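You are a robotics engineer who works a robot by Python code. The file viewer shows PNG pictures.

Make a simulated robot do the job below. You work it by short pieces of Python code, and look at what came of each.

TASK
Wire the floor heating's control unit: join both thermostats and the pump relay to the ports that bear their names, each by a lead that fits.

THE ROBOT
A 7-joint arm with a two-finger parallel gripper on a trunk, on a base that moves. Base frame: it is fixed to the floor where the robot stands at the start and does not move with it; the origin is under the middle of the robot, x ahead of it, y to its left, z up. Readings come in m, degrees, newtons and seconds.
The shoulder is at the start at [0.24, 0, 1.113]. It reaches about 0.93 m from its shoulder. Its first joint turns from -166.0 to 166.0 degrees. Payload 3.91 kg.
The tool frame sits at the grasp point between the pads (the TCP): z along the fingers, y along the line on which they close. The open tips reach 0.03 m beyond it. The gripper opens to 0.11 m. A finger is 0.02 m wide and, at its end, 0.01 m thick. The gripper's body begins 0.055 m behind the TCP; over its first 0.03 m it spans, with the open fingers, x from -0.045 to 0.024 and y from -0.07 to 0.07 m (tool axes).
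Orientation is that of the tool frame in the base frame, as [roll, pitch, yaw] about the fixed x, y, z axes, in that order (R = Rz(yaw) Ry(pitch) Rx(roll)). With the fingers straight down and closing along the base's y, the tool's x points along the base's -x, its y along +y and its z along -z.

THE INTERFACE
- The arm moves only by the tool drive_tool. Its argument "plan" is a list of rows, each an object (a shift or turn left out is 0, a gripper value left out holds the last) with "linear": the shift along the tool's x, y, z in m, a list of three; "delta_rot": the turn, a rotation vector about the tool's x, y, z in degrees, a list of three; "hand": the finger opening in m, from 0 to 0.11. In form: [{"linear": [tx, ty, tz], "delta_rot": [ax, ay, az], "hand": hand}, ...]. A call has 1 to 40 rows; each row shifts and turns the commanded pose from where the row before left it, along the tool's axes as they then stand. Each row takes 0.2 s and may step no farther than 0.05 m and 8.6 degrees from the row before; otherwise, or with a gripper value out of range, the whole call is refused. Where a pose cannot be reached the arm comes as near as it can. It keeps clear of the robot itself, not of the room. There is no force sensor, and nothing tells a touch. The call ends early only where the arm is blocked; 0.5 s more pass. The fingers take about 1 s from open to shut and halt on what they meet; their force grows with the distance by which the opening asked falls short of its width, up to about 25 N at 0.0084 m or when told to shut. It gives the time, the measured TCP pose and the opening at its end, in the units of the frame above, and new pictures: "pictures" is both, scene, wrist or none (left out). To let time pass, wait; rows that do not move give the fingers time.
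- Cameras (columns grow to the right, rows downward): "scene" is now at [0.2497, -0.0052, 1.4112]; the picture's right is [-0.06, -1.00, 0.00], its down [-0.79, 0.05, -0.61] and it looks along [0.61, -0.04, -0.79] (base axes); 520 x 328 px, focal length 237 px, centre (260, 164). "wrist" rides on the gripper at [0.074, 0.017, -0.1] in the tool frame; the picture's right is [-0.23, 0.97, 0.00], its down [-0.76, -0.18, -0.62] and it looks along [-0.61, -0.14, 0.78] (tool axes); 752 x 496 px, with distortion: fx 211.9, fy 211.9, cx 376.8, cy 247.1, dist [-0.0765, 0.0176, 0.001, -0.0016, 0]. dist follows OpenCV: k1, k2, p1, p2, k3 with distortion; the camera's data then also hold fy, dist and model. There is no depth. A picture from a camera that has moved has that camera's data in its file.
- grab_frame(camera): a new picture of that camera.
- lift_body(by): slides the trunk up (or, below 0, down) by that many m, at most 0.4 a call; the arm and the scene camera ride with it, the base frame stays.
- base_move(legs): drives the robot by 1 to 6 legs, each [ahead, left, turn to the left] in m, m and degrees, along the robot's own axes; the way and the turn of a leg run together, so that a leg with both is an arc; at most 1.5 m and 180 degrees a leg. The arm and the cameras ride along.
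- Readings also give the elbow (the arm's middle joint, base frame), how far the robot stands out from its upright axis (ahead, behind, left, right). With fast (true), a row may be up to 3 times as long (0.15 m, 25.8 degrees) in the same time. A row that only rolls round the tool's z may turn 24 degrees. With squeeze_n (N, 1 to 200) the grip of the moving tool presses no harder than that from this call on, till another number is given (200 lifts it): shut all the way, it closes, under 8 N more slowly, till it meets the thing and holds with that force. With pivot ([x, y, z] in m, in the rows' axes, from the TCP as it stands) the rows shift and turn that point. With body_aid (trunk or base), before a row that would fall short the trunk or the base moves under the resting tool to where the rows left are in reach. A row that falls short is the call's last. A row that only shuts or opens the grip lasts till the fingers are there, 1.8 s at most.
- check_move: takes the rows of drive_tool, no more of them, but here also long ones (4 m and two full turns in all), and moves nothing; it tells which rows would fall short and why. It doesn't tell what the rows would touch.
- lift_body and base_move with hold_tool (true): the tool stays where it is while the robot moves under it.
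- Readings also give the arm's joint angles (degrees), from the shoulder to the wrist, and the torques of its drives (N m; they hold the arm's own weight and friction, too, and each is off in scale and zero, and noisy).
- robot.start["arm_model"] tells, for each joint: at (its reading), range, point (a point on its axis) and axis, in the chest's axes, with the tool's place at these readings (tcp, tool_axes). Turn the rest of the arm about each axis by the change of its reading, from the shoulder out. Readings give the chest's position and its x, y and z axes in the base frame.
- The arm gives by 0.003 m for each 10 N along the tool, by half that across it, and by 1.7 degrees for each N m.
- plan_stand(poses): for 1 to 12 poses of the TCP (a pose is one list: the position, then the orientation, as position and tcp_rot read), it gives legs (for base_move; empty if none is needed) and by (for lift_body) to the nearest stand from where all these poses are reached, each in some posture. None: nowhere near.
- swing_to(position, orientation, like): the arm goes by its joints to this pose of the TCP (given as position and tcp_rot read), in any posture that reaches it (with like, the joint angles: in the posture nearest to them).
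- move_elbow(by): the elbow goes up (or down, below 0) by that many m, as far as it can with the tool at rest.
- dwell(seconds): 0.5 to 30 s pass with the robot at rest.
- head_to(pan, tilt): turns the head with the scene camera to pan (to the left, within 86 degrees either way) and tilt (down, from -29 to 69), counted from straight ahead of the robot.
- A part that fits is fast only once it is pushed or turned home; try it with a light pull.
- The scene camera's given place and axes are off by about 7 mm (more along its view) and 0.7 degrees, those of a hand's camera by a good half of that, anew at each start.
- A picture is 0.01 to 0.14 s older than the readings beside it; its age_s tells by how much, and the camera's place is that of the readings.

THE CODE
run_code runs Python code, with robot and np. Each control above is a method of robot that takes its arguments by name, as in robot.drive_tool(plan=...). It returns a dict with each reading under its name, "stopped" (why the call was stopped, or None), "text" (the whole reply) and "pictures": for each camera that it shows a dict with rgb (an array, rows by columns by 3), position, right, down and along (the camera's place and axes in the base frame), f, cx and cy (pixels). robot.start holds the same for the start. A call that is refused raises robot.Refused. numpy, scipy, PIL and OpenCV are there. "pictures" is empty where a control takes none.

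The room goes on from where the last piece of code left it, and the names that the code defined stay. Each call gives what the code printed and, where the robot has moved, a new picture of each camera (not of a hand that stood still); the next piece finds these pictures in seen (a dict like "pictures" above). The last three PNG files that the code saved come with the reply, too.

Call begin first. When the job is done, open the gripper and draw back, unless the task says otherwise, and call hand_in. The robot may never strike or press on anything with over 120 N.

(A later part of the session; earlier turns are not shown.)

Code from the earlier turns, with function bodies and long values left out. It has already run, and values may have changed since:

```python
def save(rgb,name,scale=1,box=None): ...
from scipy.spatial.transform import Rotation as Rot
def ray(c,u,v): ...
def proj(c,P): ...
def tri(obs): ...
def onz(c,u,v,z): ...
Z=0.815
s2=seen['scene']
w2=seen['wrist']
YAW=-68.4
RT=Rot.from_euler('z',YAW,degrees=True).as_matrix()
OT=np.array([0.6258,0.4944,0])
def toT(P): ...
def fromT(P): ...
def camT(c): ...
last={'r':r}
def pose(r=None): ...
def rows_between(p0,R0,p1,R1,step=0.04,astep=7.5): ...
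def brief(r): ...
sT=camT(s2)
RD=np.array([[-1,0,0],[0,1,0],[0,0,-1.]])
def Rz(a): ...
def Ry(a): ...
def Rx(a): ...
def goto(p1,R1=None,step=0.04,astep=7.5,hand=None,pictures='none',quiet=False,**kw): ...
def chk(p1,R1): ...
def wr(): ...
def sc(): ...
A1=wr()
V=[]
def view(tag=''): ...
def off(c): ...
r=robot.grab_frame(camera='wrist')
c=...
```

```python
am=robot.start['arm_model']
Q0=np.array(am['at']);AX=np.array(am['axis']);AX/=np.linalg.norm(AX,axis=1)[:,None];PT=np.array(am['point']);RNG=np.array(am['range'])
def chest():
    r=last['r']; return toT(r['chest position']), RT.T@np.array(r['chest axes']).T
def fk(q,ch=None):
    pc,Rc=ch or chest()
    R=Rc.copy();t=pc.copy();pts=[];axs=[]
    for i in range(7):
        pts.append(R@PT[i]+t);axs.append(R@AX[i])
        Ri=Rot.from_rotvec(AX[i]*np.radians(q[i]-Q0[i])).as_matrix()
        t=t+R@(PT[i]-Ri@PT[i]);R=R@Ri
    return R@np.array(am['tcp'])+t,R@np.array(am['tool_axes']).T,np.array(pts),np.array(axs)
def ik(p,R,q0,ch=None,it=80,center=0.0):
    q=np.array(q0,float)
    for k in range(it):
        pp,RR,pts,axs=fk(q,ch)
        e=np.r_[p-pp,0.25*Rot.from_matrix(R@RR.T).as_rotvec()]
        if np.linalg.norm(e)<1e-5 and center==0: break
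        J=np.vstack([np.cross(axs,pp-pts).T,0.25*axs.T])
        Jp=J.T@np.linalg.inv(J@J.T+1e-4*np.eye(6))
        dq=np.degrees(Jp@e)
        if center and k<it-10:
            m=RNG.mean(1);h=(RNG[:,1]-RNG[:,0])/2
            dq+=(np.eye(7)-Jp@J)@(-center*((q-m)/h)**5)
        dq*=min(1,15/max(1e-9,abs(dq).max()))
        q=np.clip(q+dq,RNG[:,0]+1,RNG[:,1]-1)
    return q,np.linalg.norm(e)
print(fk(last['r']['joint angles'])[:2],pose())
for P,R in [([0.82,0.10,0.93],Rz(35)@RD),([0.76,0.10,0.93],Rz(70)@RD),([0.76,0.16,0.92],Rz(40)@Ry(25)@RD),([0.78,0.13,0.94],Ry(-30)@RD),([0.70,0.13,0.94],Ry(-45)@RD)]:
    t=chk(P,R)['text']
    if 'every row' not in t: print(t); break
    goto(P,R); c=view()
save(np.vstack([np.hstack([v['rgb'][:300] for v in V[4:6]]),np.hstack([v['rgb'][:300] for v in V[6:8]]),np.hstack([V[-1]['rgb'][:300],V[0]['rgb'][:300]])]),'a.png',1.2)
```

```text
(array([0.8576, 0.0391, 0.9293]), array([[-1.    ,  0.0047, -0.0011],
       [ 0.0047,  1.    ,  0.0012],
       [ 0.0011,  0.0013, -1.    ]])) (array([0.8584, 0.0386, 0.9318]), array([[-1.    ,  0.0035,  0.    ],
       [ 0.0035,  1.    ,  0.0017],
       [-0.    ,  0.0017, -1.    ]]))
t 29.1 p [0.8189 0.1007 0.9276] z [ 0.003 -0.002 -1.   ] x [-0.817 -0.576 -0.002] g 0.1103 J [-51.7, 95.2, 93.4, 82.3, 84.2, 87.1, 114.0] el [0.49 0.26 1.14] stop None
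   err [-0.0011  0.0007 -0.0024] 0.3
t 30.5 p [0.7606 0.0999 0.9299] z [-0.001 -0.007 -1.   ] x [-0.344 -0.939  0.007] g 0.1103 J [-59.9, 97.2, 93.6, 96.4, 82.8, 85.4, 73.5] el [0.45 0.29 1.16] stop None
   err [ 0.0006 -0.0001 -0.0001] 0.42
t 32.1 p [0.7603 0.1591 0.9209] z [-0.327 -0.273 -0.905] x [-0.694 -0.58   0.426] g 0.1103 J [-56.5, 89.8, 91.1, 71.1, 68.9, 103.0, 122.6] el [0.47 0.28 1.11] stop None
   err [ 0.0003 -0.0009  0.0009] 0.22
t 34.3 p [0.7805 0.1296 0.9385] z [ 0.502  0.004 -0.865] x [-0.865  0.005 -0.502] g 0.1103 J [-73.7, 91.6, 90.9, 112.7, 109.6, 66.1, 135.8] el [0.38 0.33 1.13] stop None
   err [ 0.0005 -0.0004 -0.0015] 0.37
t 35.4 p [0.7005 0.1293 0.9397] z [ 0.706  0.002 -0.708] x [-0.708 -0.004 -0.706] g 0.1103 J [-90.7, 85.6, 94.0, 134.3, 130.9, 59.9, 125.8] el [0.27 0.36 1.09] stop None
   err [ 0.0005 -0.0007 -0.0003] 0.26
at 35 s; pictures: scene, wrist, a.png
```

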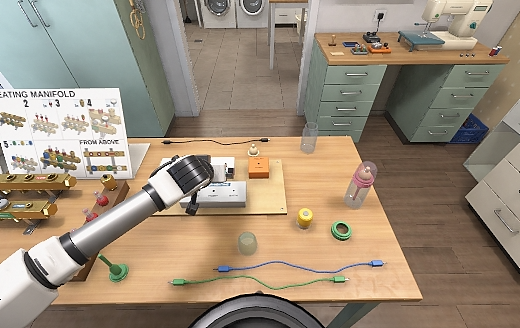

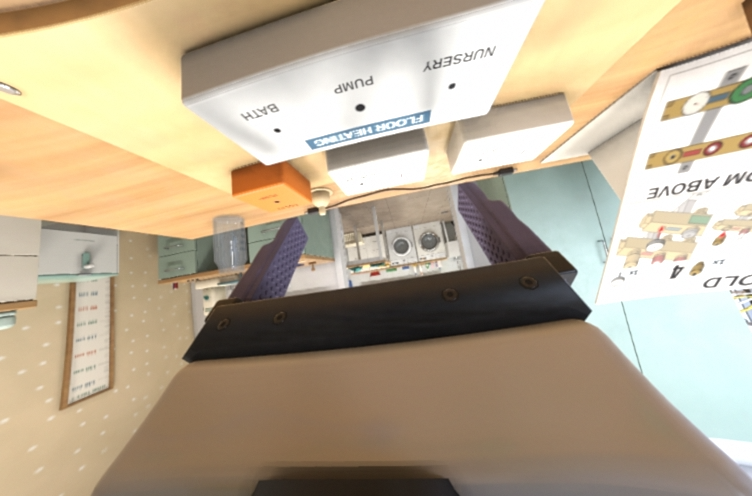

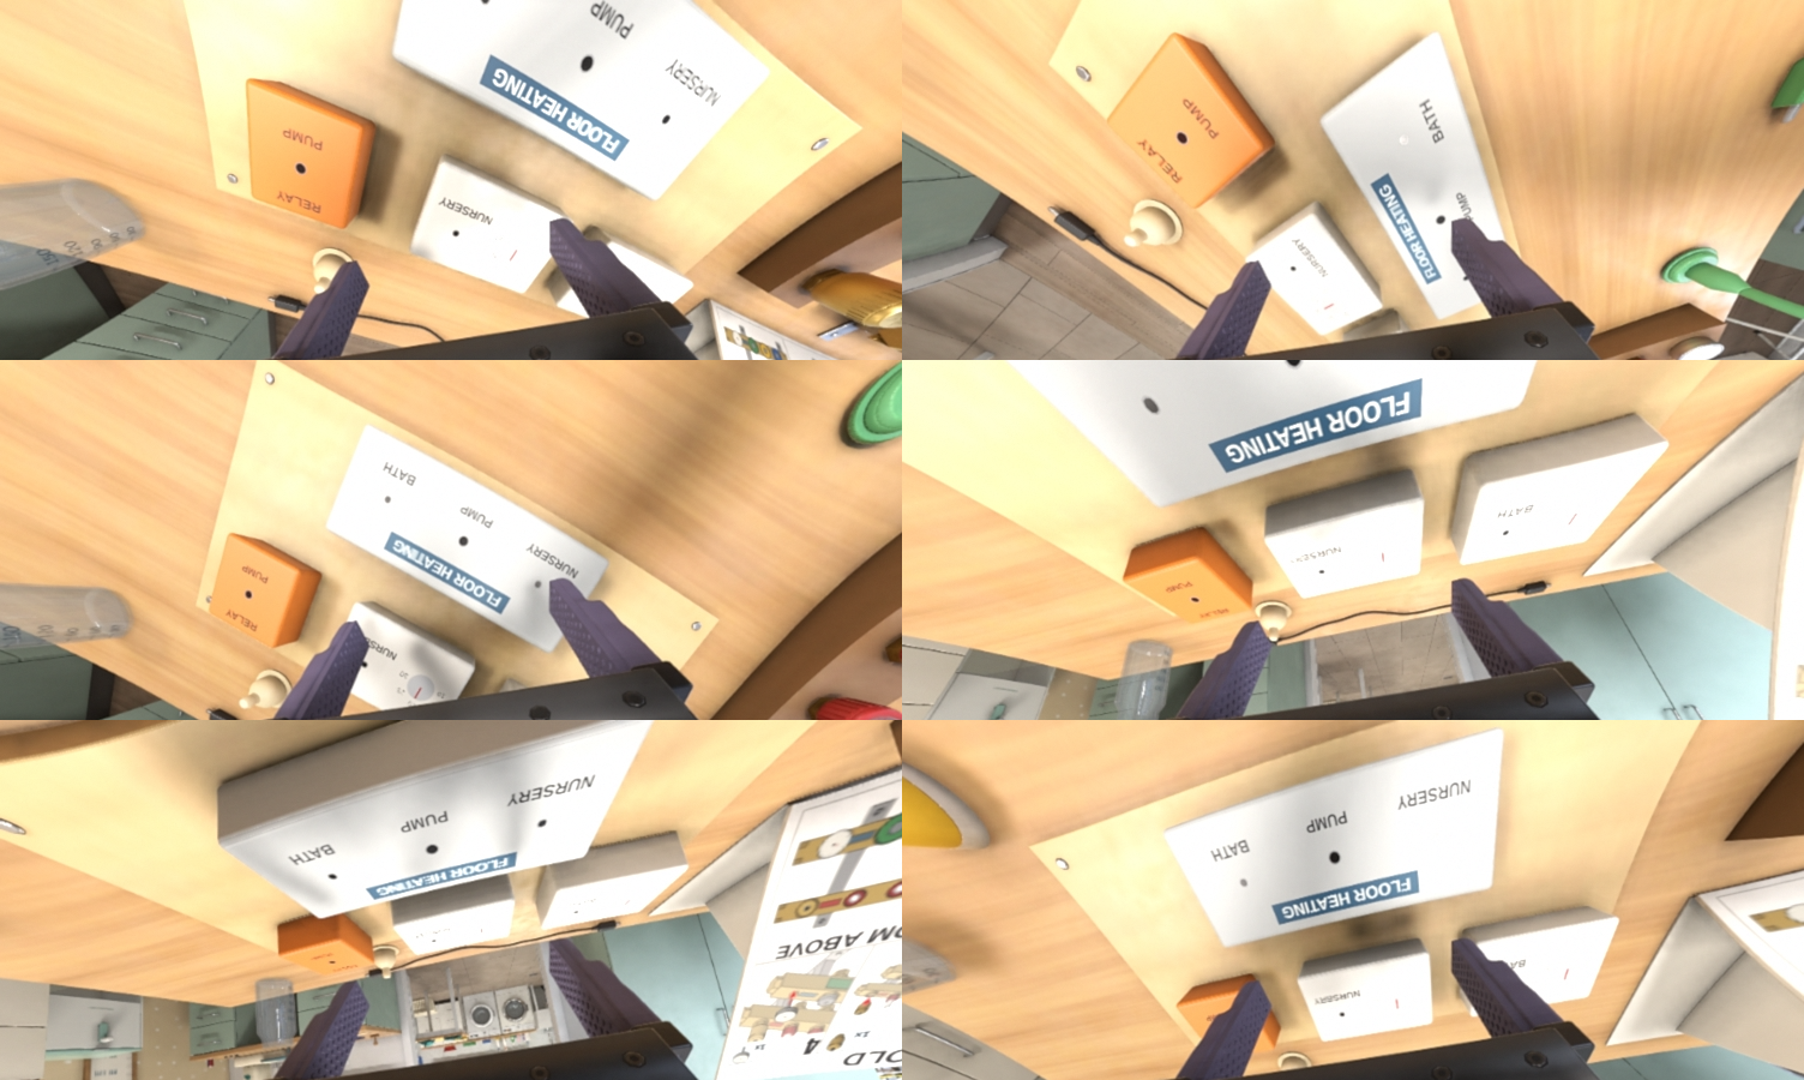

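```python
from scipy.optimize import least_squares
def blob(c,u,v,rad=7):
    g=np.asarray(c['rgb']).astype(float); g=g[...,0]
    u0,v0=int(round(u)),int(round(v))
    if v0-rad<0 or u0-rad<0 or u0+rad>=g.shape[1] or v0+rad>=g.shape[0]: return None
    P=g[v0-rad:v0+rad+1,u0-rad:u0+rad+1]
    bg=np.median(P); mn=P.min()
    if bg-mn<40: return None
    W=np.clip(bg-P-0.35*(bg-mn),0,None)
    from scipy import ndimage as ni
    L,n=ni.label(W>0); k=L[np.unravel_index(P.argmin(),P.shape)]; W=W*(L==k)
    yy,xx=np.mgrid[-rad:rad+1,-rad:rad+1]
    return np.array([u0+(W*xx).sum()/W.sum(),v0+(W*yy).sum()/W.sum()])
def fl(x,y,k): return (751-x/2, 279-(y-560*k)/2)
man={0:dict(cP=(361,114),cB=(285,135),tN=(367,245)),
1:dict(cN=fl(850,529,0),cP=fl(1028,468,0),cB=fl(1182,412,0),tB=fl(636,199,0),tN=fl(934,138,0),tP=fl(1124,102,0)),
2:dict(tB=fl(428,930,1),tN=fl(811,848,1),tP=fl(1067,789,1)),
3:dict(tB=(651,86),tN=(451,129),tP=(312,156)),
4:dict(cP=(587/1.2,63/1.2),cN=(666/1.2,119/1.2),tP=(300/1.2,168/1.2),tN=(456/1.2,233/1.2)),
5:dict(cP=(1441/1.2-752,219/1.2),tP=(1182/1.2-752,138/1.2),tN=(1293/1.2-752,268/1.2)),
6:dict(cB=(388/1.2,499/1.2-300),cP=(463/1.2,541/1.2-300),cN=(538/1.2,584/1.2-300),tP=(248/1.2,594/1.2-300)),
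7:dict(cB=(1151/1.2-752,405/1.2-300),tB=(1505/1.2-752,532/1.2-300),tN=(1322/1.2-752,571/1.2-300),tP=(1195/1.2-752,599/1.2-300)),
8:dict(cB=(277,130),cP=(360,107),cN=(452,86),tP=(277,202))}
OBS=[]
for i,d in man.items():
    for n,(u,v) in d.items():
        b=blob(V[i],u,v,6)
        if b is None: print('miss',i,n); continue
        OBS.append((i,n,b))
names=['cN','cP','cB','tB','tN','tP']
def corr(c,x):
    c=dict(c); M=np.array([c['right'],c['down'],c['along']]).T
    c['position']=c['position']+M@x[:3]; M=M@Rot.from_rotvec(x[3:6]).as_matrix()
    c['right'],c['down'],c['along']=M.T
    return c
P0={n:tri([(V[i],*b) for i,m,b in OBS if m==n])[0] for n in names}
print(P0)
def res(x):
    e=[proj(corr(V[i],x),x[6+3*names.index(n):][:3])-b for i,n,b in OBS]
    return np.r_[np.ravel(e)/0.5,x[:3]/0.004,x[3:6]/0.007]
sol=least_squares(res,np.r_[np.zeros(6),np.ravel([P0[n] for n in names])])
XC=sol.x[:6]; PORT={n:sol.x[6+3*k:9+3*k] for k,n in enumerate(names)}
print(XC,PORT)
e=sol.fun[:-6].reshape(-1,2)*0.5
for (i,n,b),ee in zip(OBS,e): print(i,n,b.round(1),ee.round(2))
print(np.sqrt(np.diag(np.linalg.inv(sol.jac.T@sol.jac))))
```

```text
{'cN': array([0.7034, 0.195 , 0.847 ]), 'cP': array([0.7028, 0.1325, 0.8464]), 'cB': array([0.7024, 0.0705, 0.847 ]), 'tB': array([0.8249, 0.2506, 0.8492]), 'tN': array([0.8238, 0.1054, 0.8474]), 'tP': array([ 0.819 , -0.0093,  0.8463])}
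[-0.0008  0.0022  0.0034  0.0042  0.0022 -0.0034] {'cN': array([0.7063, 0.1938, 0.848 ]), 'cP': array([0.7056, 0.132 , 0.8479]), 'cB': array([0.7058, 0.0701, 0.8482]), 'tB': array([0.8271, 0.2489, 0.8486]), 'tN': array([0.8258, 0.1053, 0.8479]), 'tP': array([ 0.8214, -0.0082,  0.847 ])}
0 cP [360.3 114.2] [ 1.78 -0.32]
0 cB [284.6 135.2] [1.5  0.53]
0 tN [366.5 244.9] [1.48 0.26]
1 cN [326.4  14.6] [-0.58 -0.31]
1 cP [237.5  44.6] [-0.6  -0.02]
1 cB [160.2  72.6] [-0.11  0.9 ]
1 tB [433.2 179.7] [-0.68  0.37]
1 tN [284.3 210.1] [-0.4  -0.11]
1 tP [189.2 228. ] [ 0.45 -0.15]
2 tB [537.3  94.2] [-0.46  0.19]
2 tN [345.8 135.3] [-1.6   0.16]
2 tP [217.5 164.7] [-1.28  0.49]
3 tB [650.2  85.4] [0.57 0.41]
3 tN [450.5 128.8] [-0.32  0.06]
3 tP [311.6 156. ] [-0.41  0.38]
4 cP [488.9  52.4] [-1.02  1.1 ]
4 cN [554.9  99.1] [-0.66  1.26]
4 tP [250.2 140. ] [0.06 1.07]
4 tN [379.6 194.1] [-0.41  0.88]
5 cP [448.7 182.8] [ 1.23 -0.22]
5 tP [233.  114.5] [ 0.74 -0.32]
5 tN [325.7 223.4] [0.75 0.26]
6 cB [322.8 115.9] [-1.14 -0.75]
6 cP [385.9 150.5] [-0.55 -1.22]
6 cN [447.9 186.7] [-0.04 -1.15]
6 tP [206.8 195. ] [ 0.14 -0.8 ]
7 cB [207.8  38. ] [ 0.29 -1.52]
7 tB [502.8 143.7] [ 0.49 -0.89]
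7 tN [349.5 176.1] [ 0.67 -1.01]
7 tP [243.9 199.3] [ 0.93 -1.02]
8 cB [276.9 130. ] [-0.44  1.16]
8 cP [359.8 107.2] [-0.25 -0.02]
8 cN [451.6  85.7] [ 0.75 -0.13]
8 tP [276.5 201.4] [-0.02  0.58]
[0.0005 0.0007 0.0005 0.0036 0.0017 0.0017 0.0003 0.0004 0.0004 0.0003
 0.0003 0.0004 0.0003 0.0004 0.0004 0.0004 0.0005 0.0005 0.0003 0.0003
 0.0005 0.0003 0.0003 0.0005]
at 35 s; pictures: none, as the robot has not moved
```

```python
goto([0.68,0.13,0.95],RD)
for P,R in [([0.53,0.15,0.895],RD),([0.55,0.20,0.895],Rz(25)@RD)]:
    t=chk(P,R)['text']
    if 'every row' not in t: print(t); break
    goto(P,R); c=view()
save(np.vstack([v['rgb'][:260] for v in V[-2:]]),'a.png',2.2)
```

```text
t 36.9 p [0.6796 0.1305 0.9498] z [-0.    -0.003 -1.   ] x [-1.  0.  0.] g 0.1103 J [-73.6, 99.8, 89.8, 111.7, 80.7, 86.5, 141.4] el [0.38 0.33 1.17] stop None
   err [-0.0004  0.0005 -0.0002] 0.2
t 38.4 p [0.5301 0.1503 0.8967] z [ 0.003  0.002 -1.   ] x [-1.    -0.002 -0.003] g 0.1103 J [-96.7, 97.6, 94.5, 137.3, 88.3, 81.2, 139.0] el [0.24 0.36 1.15] stop None
   err [0.0001 0.0003 0.0017] 0.25
t 39.6 p [0.5513 0.2017 0.8923] z [-0.005  0.002 -1.   ] x [-0.905 -0.426  0.003] g 0.1103 J [-97.9, 95.5, 96.3, 129.2, 89.6, 81.8, 123.3] el [0.23 0.36 1.15] stop None
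   err [ 0.0013  0.0017 -0.0027] 0.35
at 40 s; pictures: scene, wrist, a.png
```

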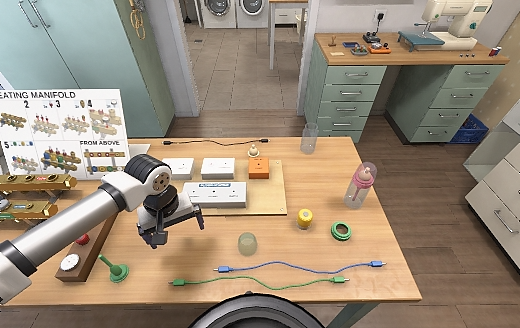

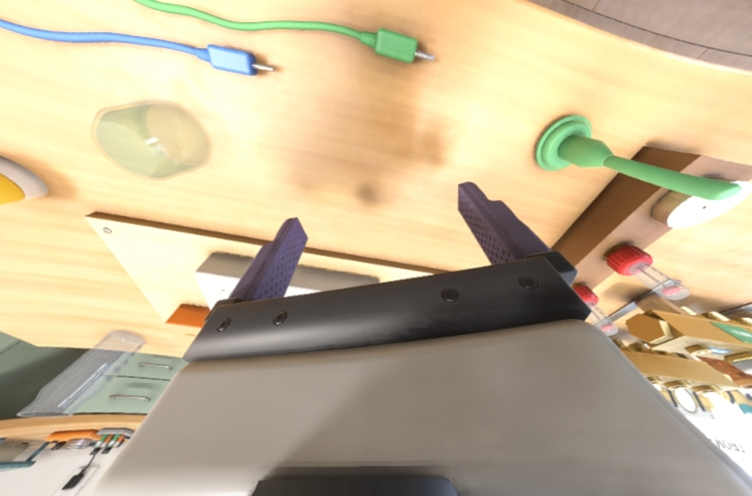

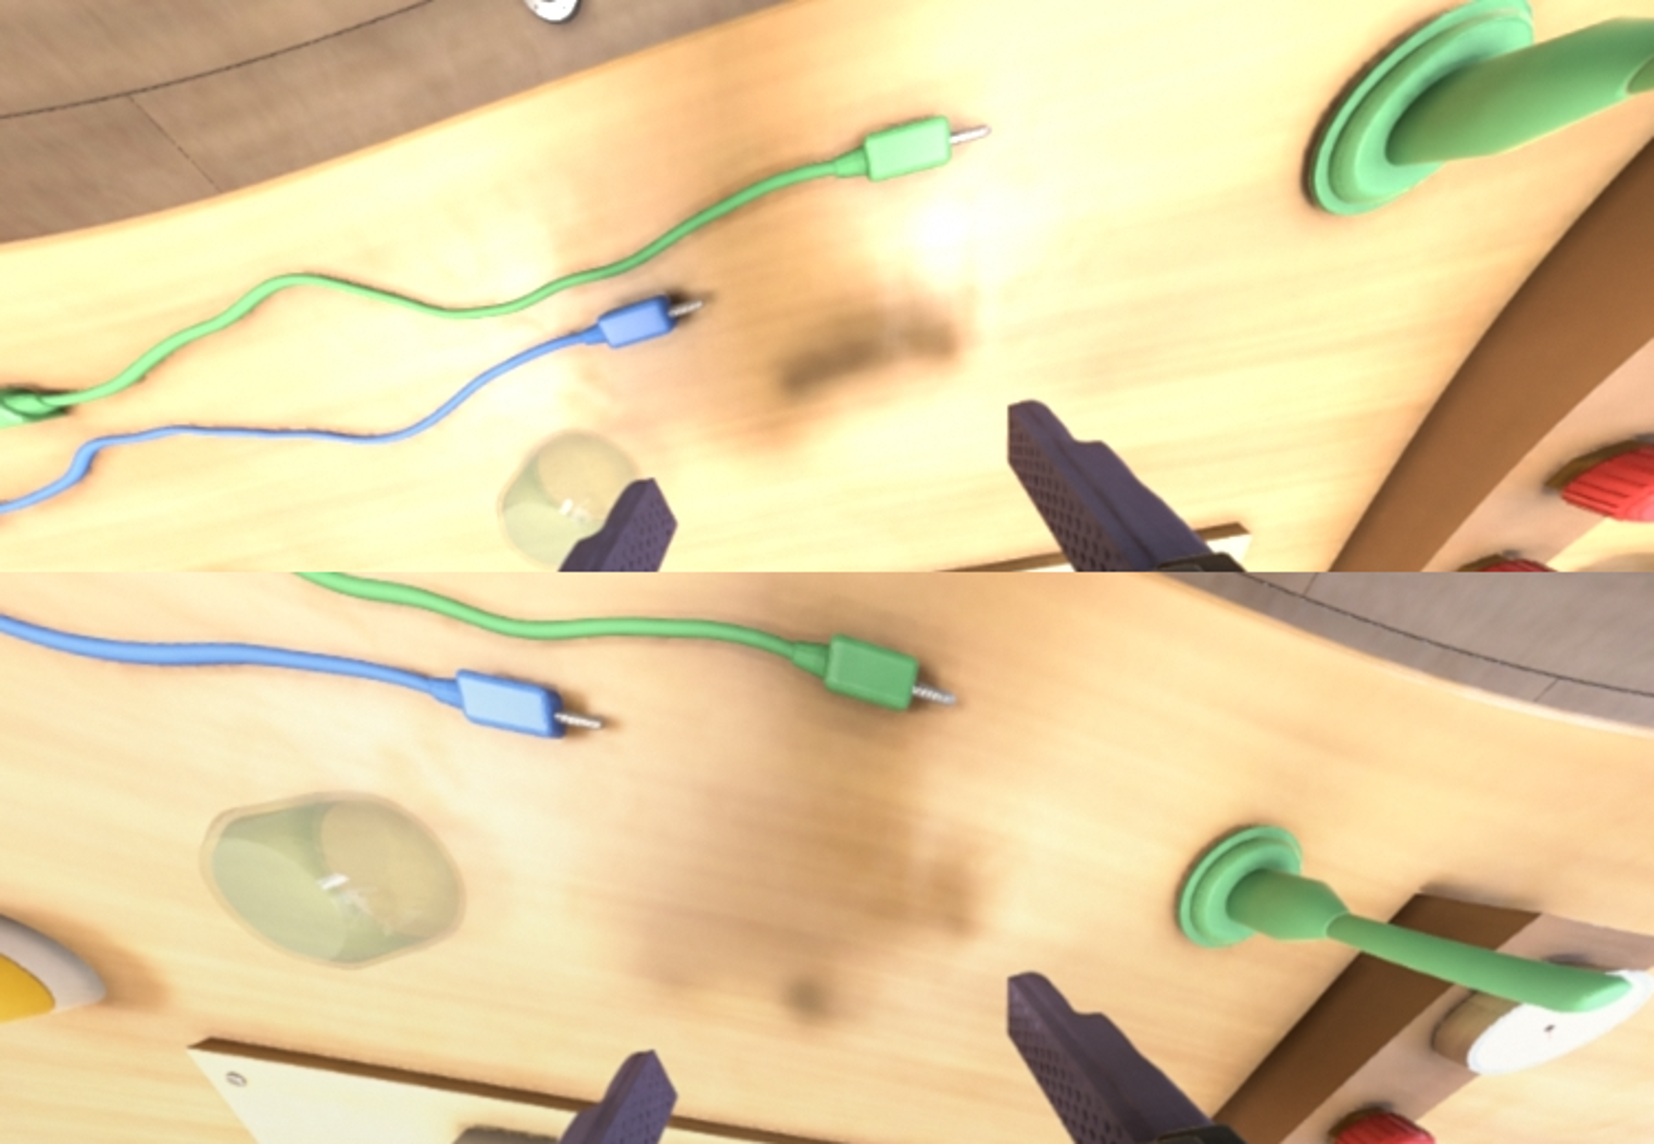

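```python
goto([0.55,0.15,0.94],Rz(25)@RD)
for P,R in [([0.55,-0.13,0.93],Rz(25)@RD),([0.52,-0.2,0.90],Rz(25)@RD)]:
    t=chk(P,R)['text']
    if 'every row' not in t: print(t); break
    goto(P,R); c=view()
save(np.vstack([v['rgb'][:260] for v in V[-2:]]),'a.png',2.2)
```

```text
t 40.3 p [0.5481 0.1483 0.9411] z [ 0.002  0.003 -1.   ] x [-0.909 -0.416 -0.003] g 0.1103 J [-94.3, 99.2, 89.0, 134.4, 82.9, 84.5, 114.9] el [0.25 0.35 1.18] stop None
   err [-0.0019 -0.0017  0.0011] 0.46
t 42.2 p [ 0.5527 -0.1317  0.9309] z [ 0. -0. -1.] x [-0.905 -0.426  0.   ] g 0.1103 J [-46.0, 101.5, 91.7, 135.2, 83.0, 80.7, 65.6] el [0.52 0.23 1.19] stop None
   err [ 0.0027 -0.0017  0.0009] 0.2
t 43.4 p [ 0.52   -0.1984  0.9015] z [-0.001 -0.002 -1.   ] x [-0.904 -0.427  0.002] g 0.1103 J [-32.4, 99.6, 96.6, 134.8, 87.7, 78.4, 52.5] el [0.56 0.16 1.18] stop None
   err [-0.      0.0016  0.0015] 0.33
at 43 s; pictures: scene, wrist, a.png
```

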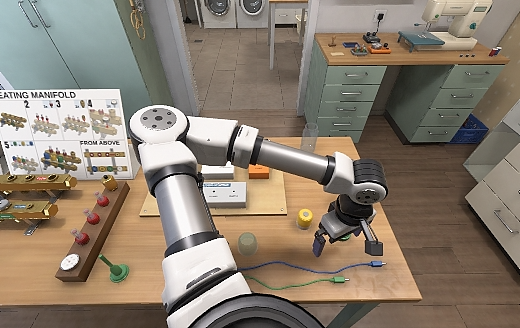

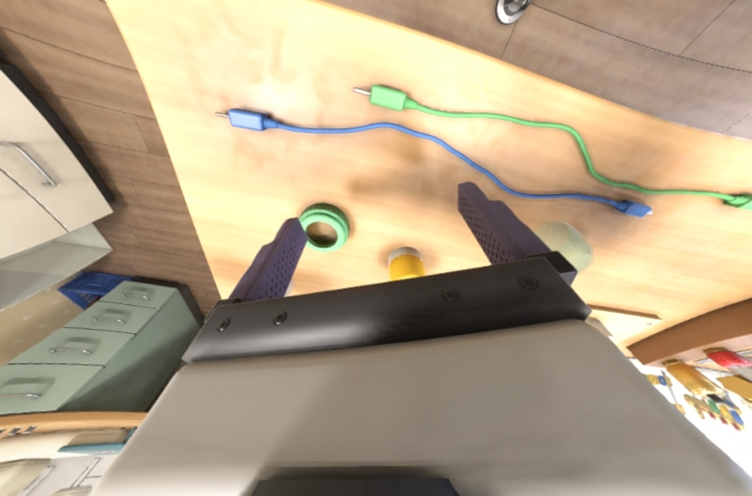

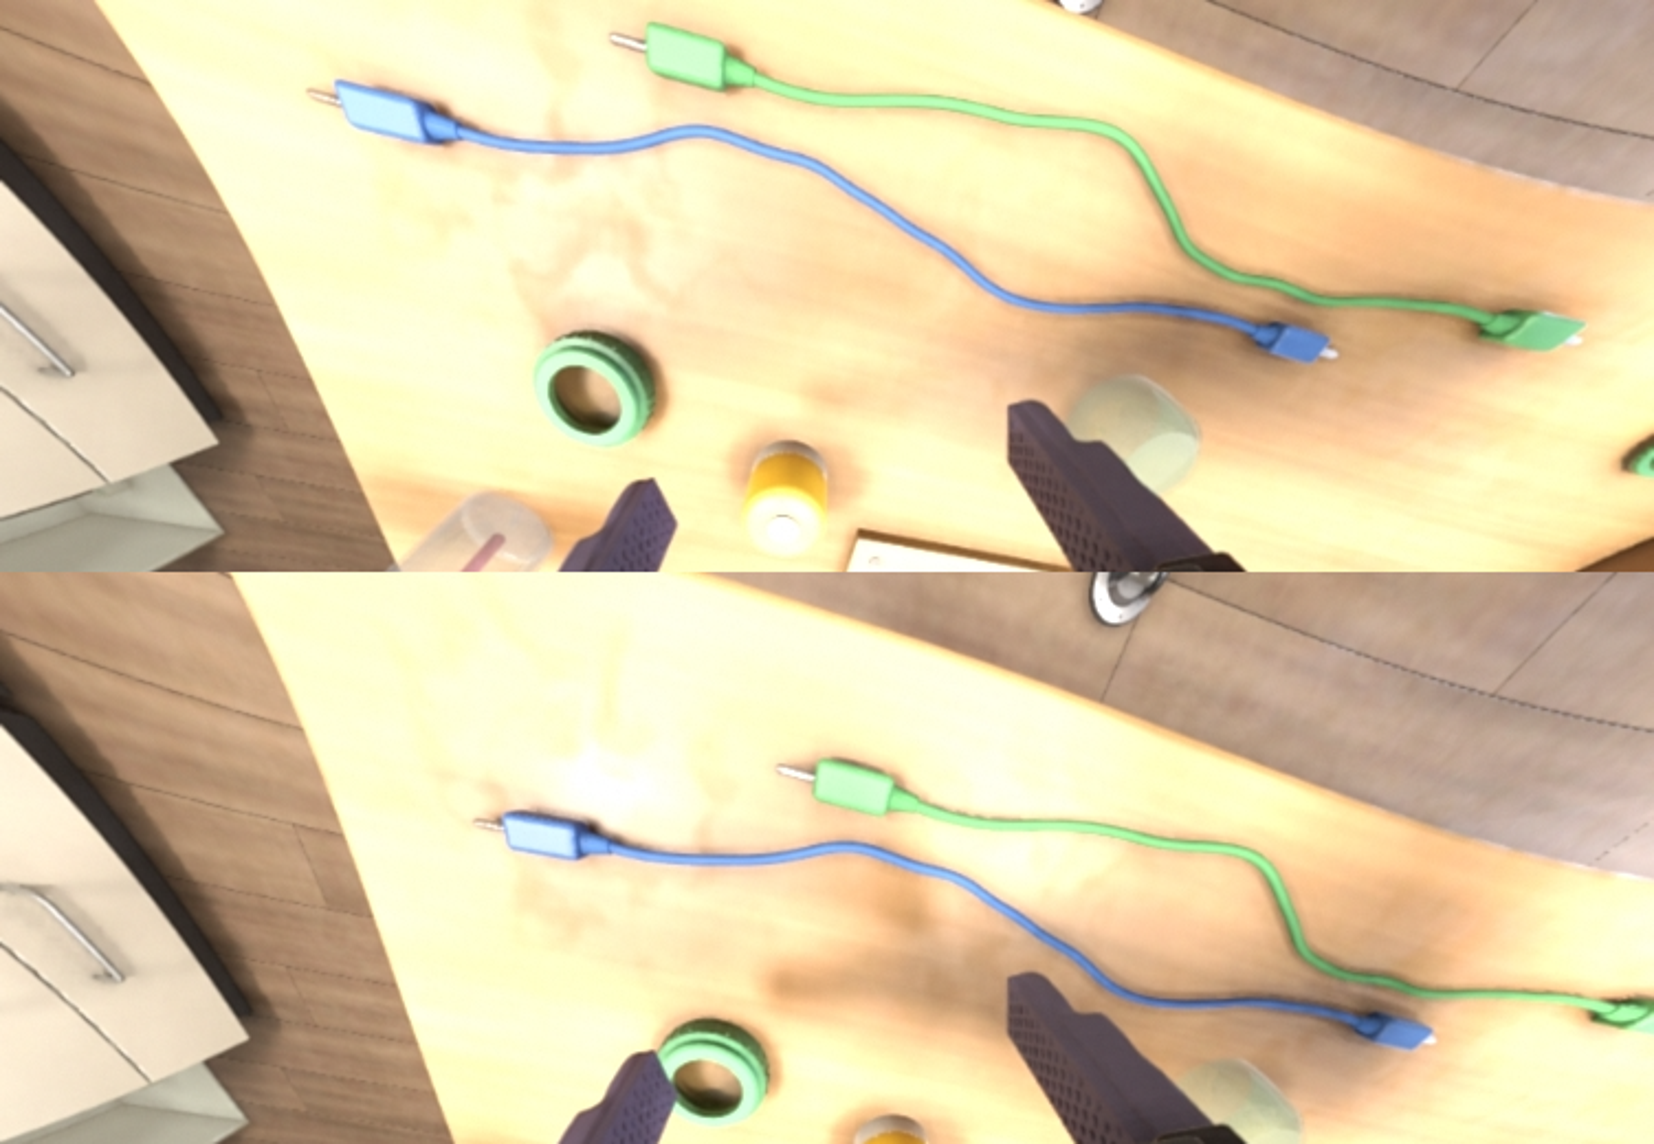

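```python
def C(c): return corr(c,XC)
def f(x,y): return (x/2.2-0.27,(y if y<572 else y-572)/2.2-0.27)
a,b,c_,d=[C(v) for v in V[-4:]]
T=lambda n,l: print(n,*tri(l))
T('g tipL',[(a,*f(991,129)),(b,*f(957,700))])
T('g baseL',[(a,*f(950,138)),(b,*f(915,689))])
T('g reliefL',[(a,*f(835,166)),(b,*f(794,652)),(c_,*f(1482,322)),(d,*f(1595,1008))])
T('b tipL',[(a,*f(703,302)),(b,*f(602,724)),(c_,*f(1337,354)),(d,*f(1436,1039))])
T('b reliefL',[(a,*f(575,337)),(b,*f(428,686)),(c_,*f(1255,335)),(d,*f(1352,1021))])
T('g tipR',[(c_,*f(610,37)),(d,*f(777,769))])
T('g reliefR',[(c_,*f(754,77)),(d,*f(917,805)),(a,*f(65,400))])
T('b tipR',[(c_,*f(307,92)),(d,*f(473,823))])
T('b reliefR',[(c_,*f(458,131)),(d,*f(611,847))])
T('stem top',[(b,*f(1630,990)),(camT(w2),472,134)])
T('board corner',[(b,*f(188,1047)),(C(V[0]),107,104),(c_,*f(856,540))])
T('yellow top',[(c_,*f(783,526)),(camT(s2),305.7,212.6)])
save(V[-3]['rgb'],'a.png',8,(340,10,460,80))
# finger corners in the tool frame
def camtool():
    M=np.array([[-0.2263,0.9741,0],[-0.7619,-0.1770,-0.6231],[-0.6070,-0.1410,0.7821]])
    c=dict(V[0]); c['position']=np.array([0.074,0.017,-0.1]); c['right'],c['down'],c['along']=M
    return c
offs=[off(v) for v in V]; print(np.mean([o[0] for o in offs],0),np.std([o[0] for o in offs],0),np.mean([o[1] for o in offs],0))
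CT=C(camtool())
for u,v,y in [(458.5,184.5,0.055),(458.5,208,0.055),(297.5,217.5,-0.055),(307.5,238,-0.055)]:
    o,dd=ray(CT,u,v); print(o+dd*(y-o[1])/dd[1])
save(V[-3]['rgb'],'b.png',4,(200,160,600,320))
```

```text
g tipL [0.4539 0.2214 0.8035] [array([ 0.7, -0.9]), array([-0.9,  0.6])]
g baseL [0.4538 0.2082 0.8021] [array([ 0.2, -0.3]), array([-0.2,  0.2])]
g reliefL [0.4546 0.1699 0.8024] [array([0.3, 1.8]), array([-0.1,  2.5]), array([ 0.5, -1.6]), array([ 3.2, -0.6])]
b tipL [0.4833 0.1126 0.8048] [array([0.1, 0.1]), array([0. , 0.3]), array([-0.3, -0.3]), array([0.5, 0.1])]
b reliefL [0.4845 0.06   0.8064] [array([2., 2.]), array([-0.4,  1.4]), array([-1. , -2.8]), array([2.7, 0.3])]
g tipR [ 0.4536 -0.2305  0.8031] [array([-0.3,  0.7]), array([ 0.4, -0.6])]
g reliefR [ 0.4535 -0.1796  0.8024] [array([0.3, 0.5]), array([-0.1, -0.6]), array([0. , 0.2])]
b tipR [ 0.4914 -0.3397  0.8045] [array([-0.8,  0.6]), array([ 0.7, -0.6])]
b reliefR [ 0.4908 -0.2888  0.8042] [array([-0.2,  0.2]), array([ 0.2, -0.2])]
stem top [0.4778 0.3473 0.9098] [array([ 1.7, -1.9]), array([0.1, 0.5])]
board corner [ 0.6444 -0.0932  0.8097] [array([-0.3,  0.1]), array([0.2, 1.1]), array([ 0.5, -0.6])]
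yellow top [ 0.6389 -0.1399  0.8281] [array([-2.1,  4.9]), array([-0.4,  2.2])]
[ 0.0737  0.0179 -0.1002] [0.0011 0.0008 0.0009] [[-0.2267  0.974   0.0005]
 [-0.7616 -0.177  -0.6234]
 [-0.6071 -0.1416  0.7819]]
[0.0092 0.055  0.0304]
[-0.008   0.055   0.0304]
[ 0.0103 -0.055   0.0286]
[-0.0072 -0.055   0.0278]
at 43 s; pictures: a.png, b.png
```

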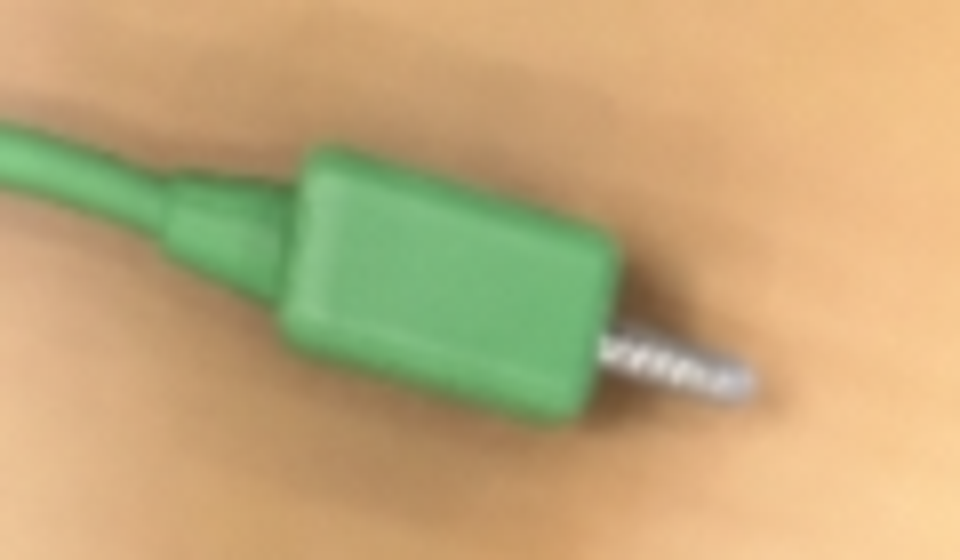

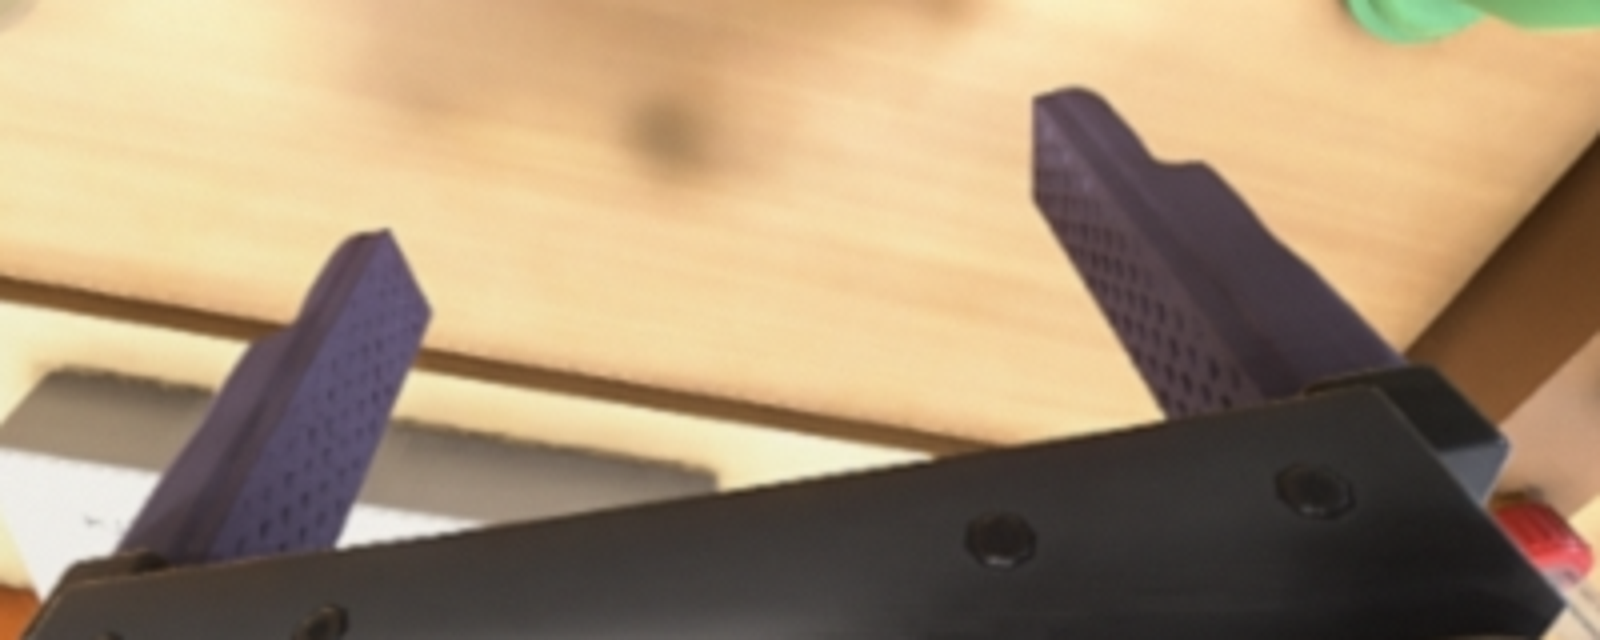

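```python
goto([0.52,-0.15,0.98],Rz(25)@RD)
for P,R in [([0.58,0.05,1.0],Rz(80)@RD),([0.56,0.10,1.0],Rz(130)@Ry(-15)@RD)]:
    t=chk(P,R)['text']
    if 'every row' not in t: print(t); break
    goto(P,R); c=view()
save(np.vstack([v['rgb'][:360] for v in V[-2:]]),'a.png',1.6)
```

```text
t 44.5 p [ 0.5213 -0.1498  0.9802] z [ 0.003  0.001 -1.   ] x [-0.909 -0.416 -0.003] g 0.1103 J [-43.9, 104.7, 82.0, 137.8, 74.4, 84.4, 60.6] el [0.52 0.21 1.21] stop None
   err [0.0013 0.0002 0.0002] 0.45
t 46.5 p [0.5765 0.0508 0.9961] z [ 0.     0.002 -1.   ] x [-0.175 -0.985 -0.002] g 0.1103 J [-78.6, 105.1, 80.5, 132.8, 72.6, 86.6, 44.5] el [0.35 0.33 1.21] stop None
   err [-0.0035  0.0008 -0.0039] 0.14
t 48.4 p [0.56   0.0976 1.0016] z [-0.172  0.193 -0.966] x [ 0.623 -0.738 -0.259] g 0.1103 J [-77.9, 110.2, 84.3, 129.3, 69.9, 96.6, -1.8] el [0.35 0.32 1.24] stop None
   err [-0.     -0.0024  0.0016] 0.49
at 48 s; pictures: scene, wrist, a.png
```

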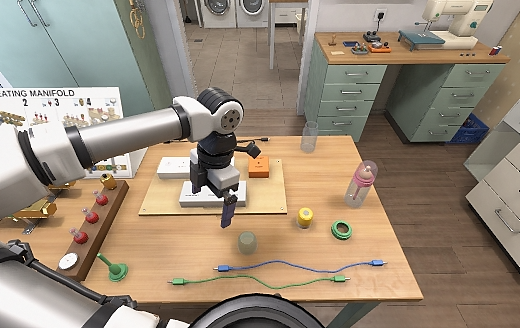

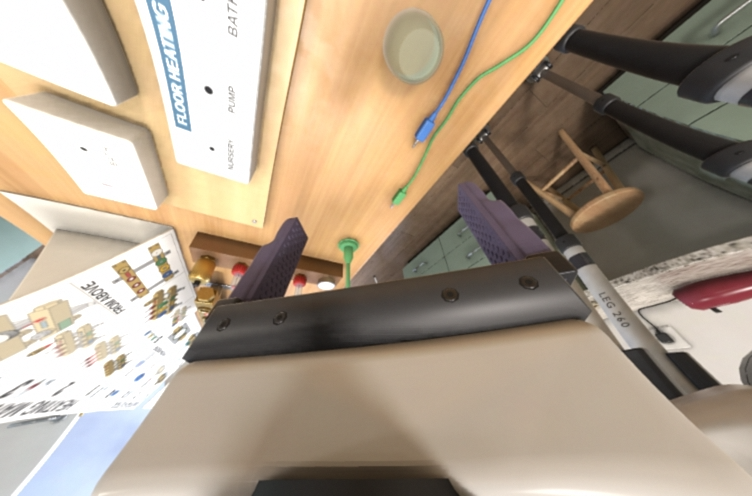

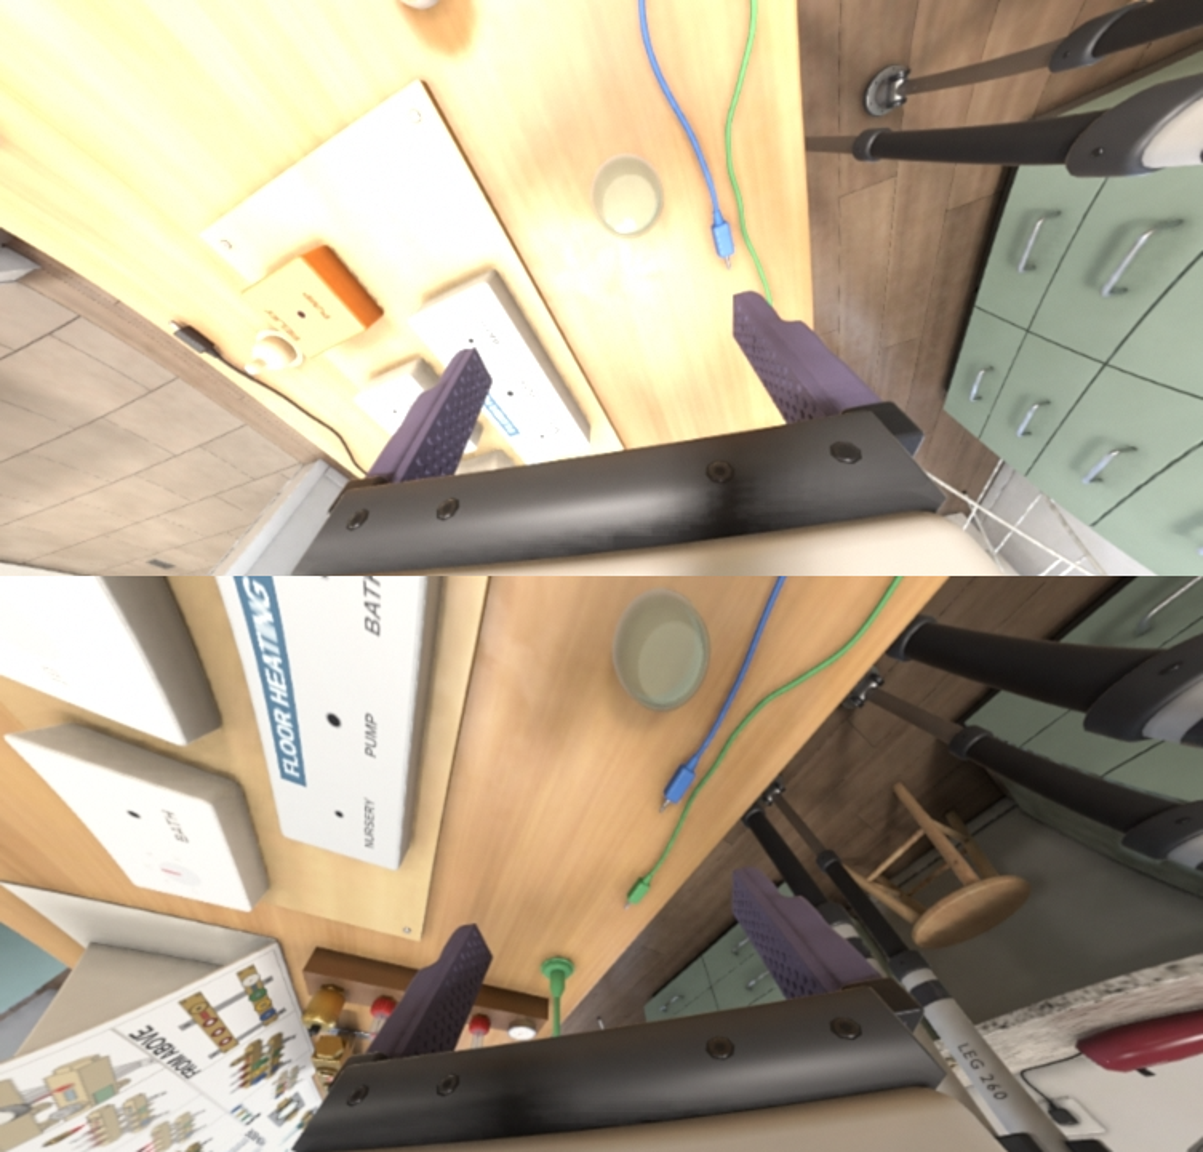

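```python
TH=50.
def Rpick(psi,th=TH): return Rz(psi)@Ry(th)@RD
def Rins(psi,th=TH): return Rz(psi)@Ry(th-90)@RD
def sim(q,path,ch):
    p0,R0,_,_=fk(q,ch)
    for nm,p1,R1 in path:
        rv=Rot.from_matrix(R0.T@R1).as_rotvec(); n=12; we=0
        for i in range(1,n+1):
            q,e=ik(p0+(np.array(p1)-p0)*i/n,R0@Rot.from_rotvec(rv*i/n).as_matrix(),q,ch,it=20,center=3); we=max(we,e)
        pts=fk(q,ch)[2]
        print('  ',nm,q.round(0),'err',round(we,4),'elbow',pts[3].round(2),'wrist',pts[5].round(2))
        p0,R0=np.array(p1),R1
    return q
pc,Rc=chest()
qA=np.array([-73.6, 99.8, 89.8, 111.7, 80.7, 86.5, 141.4]); qB=qA+[0,0,0,0,-180,-2*86.5,-180]
for dx,dy in [(0,0),(-0.04,0),(-0.02,0.13)]:
    ch=(pc+[dx,dy,0],Rc); print(dx,dy)
    sim(qA,[('above',[0.5,-0.18,0.92],Rpick(90)),('pick',[0.454,-0.18,0.825],Rpick(90)),('lift',[0.5,-0.1,1.0],Rpick(90)),('mid',[0.62,0.15,1.0],Rz(40)@RD),('ins',[0.69,0.194,0.89],Rins(0))],ch)
    sim(qB,[('above',[0.5,0.17,0.92],Rpick(-80)),('pick',[0.454,0.17,0.825],Rpick(-80)),('lift',[0.55,0.17,1.0],Rpick(-60)),('mid',[0.72,0.12,1.0],Rz(0)@RD),('ins',[0.81,0.10,0.89],Rins(15))],ch)
```

```text
0 0
   above [-72.  81. 101. 146.  90.  44.  19.] err 0.0159 elbow [0.39 0.32 1.05] wrist [ 0.51 -0.02  1.05]
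   pick [-81.  68. 123. 146. 111.  45.  24.] err 0.0267 elbow [0.33 0.32 0.96] wrist [ 0.46 -0.02  0.95]
   lift [-86.  77.  82. 146.  66.  61.  32.] err 0.0493 elbow [0.3  0.35 1.04] wrist [0.51 0.06 1.13]
   mid [-84. 101.  82. 120.  77.  92. 102.] err 0.0 elbow [0.32 0.34 1.18] wrist [0.62 0.15 1.2 ]
   ins [-96.  89. 101. 128. 125.  51. 136.] err 0.0 elbow [0.24 0.36 1.1 ] wrist [0.56 0.19 1.05]
   above [ -67.  114.  113.  143.  -81. -107.    7.] err 0.0 elbow [0.4  0.29 1.25] wrist [0.53 0.02 1.05]
   pick [ -61.  105.  133.  144.  -67. -104.   -6.] err 0.0 elbow [0.43 0.29 1.18] wrist [0.48 0.02 0.96]
   lift [ -66.  119.  103.  126. -102. -113.    7.] err 0.0 elbow [0.4  0.27 1.28] wrist [0.63 0.03 1.13]
   mid [ -67.  102.   86.  103. -102.  -92.  -37.] err 0.0 elbow [0.41 0.31 1.19] wrist [0.72 0.12 1.2 ]
   ins [-67.  82.  95. 114. -44. -72. -69.] err 0.0 elbow [0.42 0.31 1.06] wrist [0.68 0.07 1.05]
-0.04 0
   above [-69.  80.  99. 141.  85.  44.  24.] err 0.0 elbow [0.36 0.31 1.05] wrist [ 0.5  -0.02  1.05]
   pick [-77.  68. 117. 142. 104.  45.  27.] err 0.0 elbow [0.31 0.31 0.97] wrist [ 0.45 -0.02  0.96]
   lift [-81.  77.  81. 141.  66.  63.  33.] err 0.0 elbow [0.29 0.34 1.03] wrist [0.5  0.06 1.13]
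   mid [-78. 101.  83. 113.  77.  92. 104.] err 0.0 elbow [0.31 0.33 1.19] wrist [0.62 0.15 1.2 ]
   ins [-90.  89. 100. 121. 123.  50. 136.] err 0.0 elbow [0.24 0.36 1.1 ] wrist [0.56 0.19 1.05]
   above [ -64.  113.  113.  136.  -81. -107.   11.] err 0.0 elbow [0.38 0.28 1.24] wrist [0.53 0.02 1.05]
   pick [ -60.  105.  130.  138.  -69. -103.   -1.] err 0.0 elbow [0.4  0.29 1.18] wrist [0.48 0.02 0.96]
   lift [ -61.  119.  106.  118. -101. -113.   11.] err 0.0 elbow [0.39 0.26 1.28] wrist [0.63 0.03 1.13]
   mid [ -62.  101.   87.   94. -101.  -92.  -33.] err 0.0 elbow [0.4  0.29 1.19] wrist [0.72 0.12 1.2 ]
   ins [-62.  81.  93. 105. -45. -70. -66.] err 0.0 elbow [0.4  0.29 1.06] wrist [0.68 0.07 1.05]
-0.02 0.13
   above [-43.  78.  97. 138. 110.  44.  -8.] err 0.0 elbow [0.5  0.34 1.03] wrist [ 0.5  -0.02  1.05]
   pick [-50.  59. 113. 139. 129.  50.  -2.] err 0.0 elbow [0.44 0.34 0.91] wrist [ 0.45 -0.02  0.96]
   lift [-56.  73.  80. 144.  89.  60.   4.] err 0.0 elbow [0.44 0.39 1.01] wrist [0.5  0.06 1.13]
   mid [-66. 101.  81. 122.  76.  92.  83.] err 0.0 elbow [0.4  0.43 1.19] wrist [0.62 0.15 1.2 ]
   ins [-78.  90. 102. 133. 136.  62. 111.] err 0.0 elbow [0.33 0.47 1.11] wrist [0.56 0.19 1.05]
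   above [ -41.  112.  112.  136.  -99. -108.  -10.] err 0.0 elbow [0.5  0.32 1.24] wrist [0.53 0.02 1.05]
   pick [ -34.  103.  128.  138.  -89. -101.  -22.] err 0.0 elbow [0.53 0.3  1.17] wrist [0.48 0.02 0.96]
   lift [ -45.  118.  105.  120. -116. -114.   -8.] err 0.0 elbow [0.47 0.33 1.28] wrist [0.63 0.03 1.13]
   mid [ -52.  102.   86.  102. -102.  -91.  -51.] err 0.0 elbow [0.47 0.38 1.19] wrist [0.72 0.12 1.2 ]
   ins [-48.  85.  97. 110. -44. -78. -84.] err 0.0 elbow [0.49 0.37 1.08] wrist [0.68 0.07 1.05]
at 48 s; pictures: none, as the robot has not moved
```

```python
goto([0.60,0.0,1.0],Rz(90)@RD)
r=robot.base_move(legs=[[-0.04,0,0]]); last['r']=r; print(r['stopped'],r['robot x, y, heading'])
r=robot.lift_body(by=0.04); last['r']=r; brief(r); print(chest()[0], r['trunk travel left (down, up)'])
def plan_print(path): return sim(np.array(last['r']['joint angles']),path,chest())
plan_print([('above',[0.47,-0.19,0.92],Rpick(90)),('pick',[0.454,-0.18,0.825],Rpick(90))])
print(chk([0.47,-0.19,0.92],Rpick(90))['text'])
```

```text
t 50.0 p [0.6004 0.0025 0.9987] z [ 0.007  0.003 -1.   ] x [-0.005 -1.    -0.003] g 0.1103 J [-67.7, 101.6, 79.8, 129.4, 75.0, 90.5, 26.9] el [0.41 0.31 1.19] stop None
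   err [ 0.0004  0.0025 -0.0013] 0.54
None [0.6138, 0.5326, -68.8]
t 52.4 p [0.5606 0.0024 1.0385] z [ 0.007  0.003 -1.   ] x [-0.    -1.    -0.003] g 0.1103 J [-67.8, 101.8, 79.5, 129.3, 74.7, 90.5, 26.8] el [0.37 0.31 1.23] stop None
[ 0.0991 -0.0003  1.1511] [-0.668, 0.014]
   above [-72.  67. 105. 144.  99.  53.  21.] err 0.0 elbow [0.34 0.3  1.  ] wrist [ 0.47 -0.03  1.05]
   pick [-80.  63. 122. 138. 107.  47.  33.] err 0.0 elbow [0.29 0.3  0.97] wrist [ 0.45 -0.02  0.96]
every row is in reach
at 52 s; pictures: scene, wrist
```

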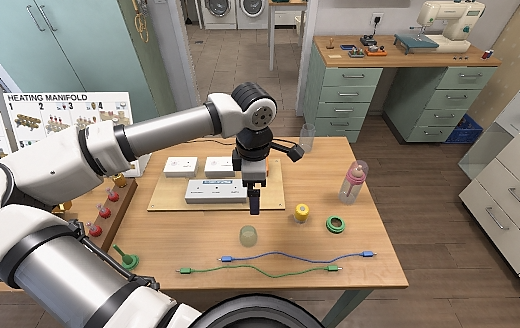

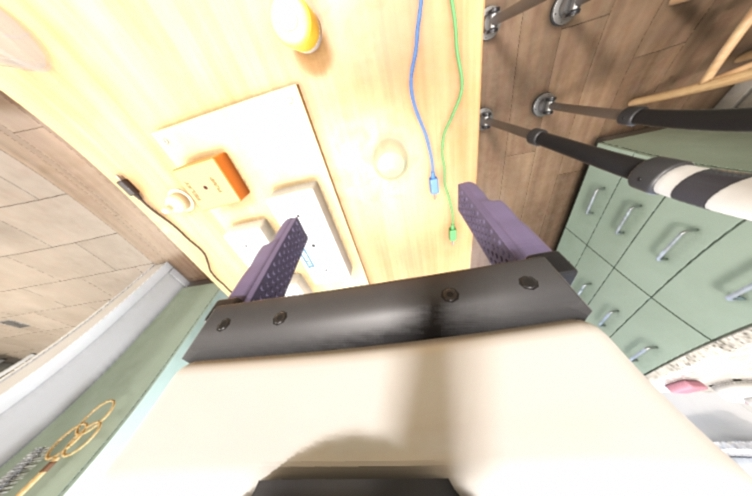

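```python
goto([0.51,-0.12,0.96],Rpick(90,25),hand=0.04)
goto([0.46,-0.18,0.89],Rpick(90))
c=view(); save(c['rgb'],'a.png',4,(250,100,520,320))
```

```text
t 53.8 p [ 0.5099 -0.1183  0.9594] z [ 0.001 -0.421 -0.907] x [ 0.002 -0.907  0.421] g 0.04 J [-65.2, 85.5, 89.6, 139.9, 85.9, 69.6, 15.7] el [0.39 0.31 1.12] stop None
   err [-0.0001  0.0017 -0.0006] 0.14
t 55.2 p [ 0.46   -0.1811  0.8938] z [-0.002 -0.767 -0.641] x [-0.    -0.641  0.767] g 0.04 J [-76.0, 66.6, 111.3, 143.5, 101.1, 50.3, 25.4] el [0.31 0.31 1.  ] stop None
   err [ 0.     -0.0011  0.0038] 0.14
at 55 s; pictures: scene, wrist, a.png
```

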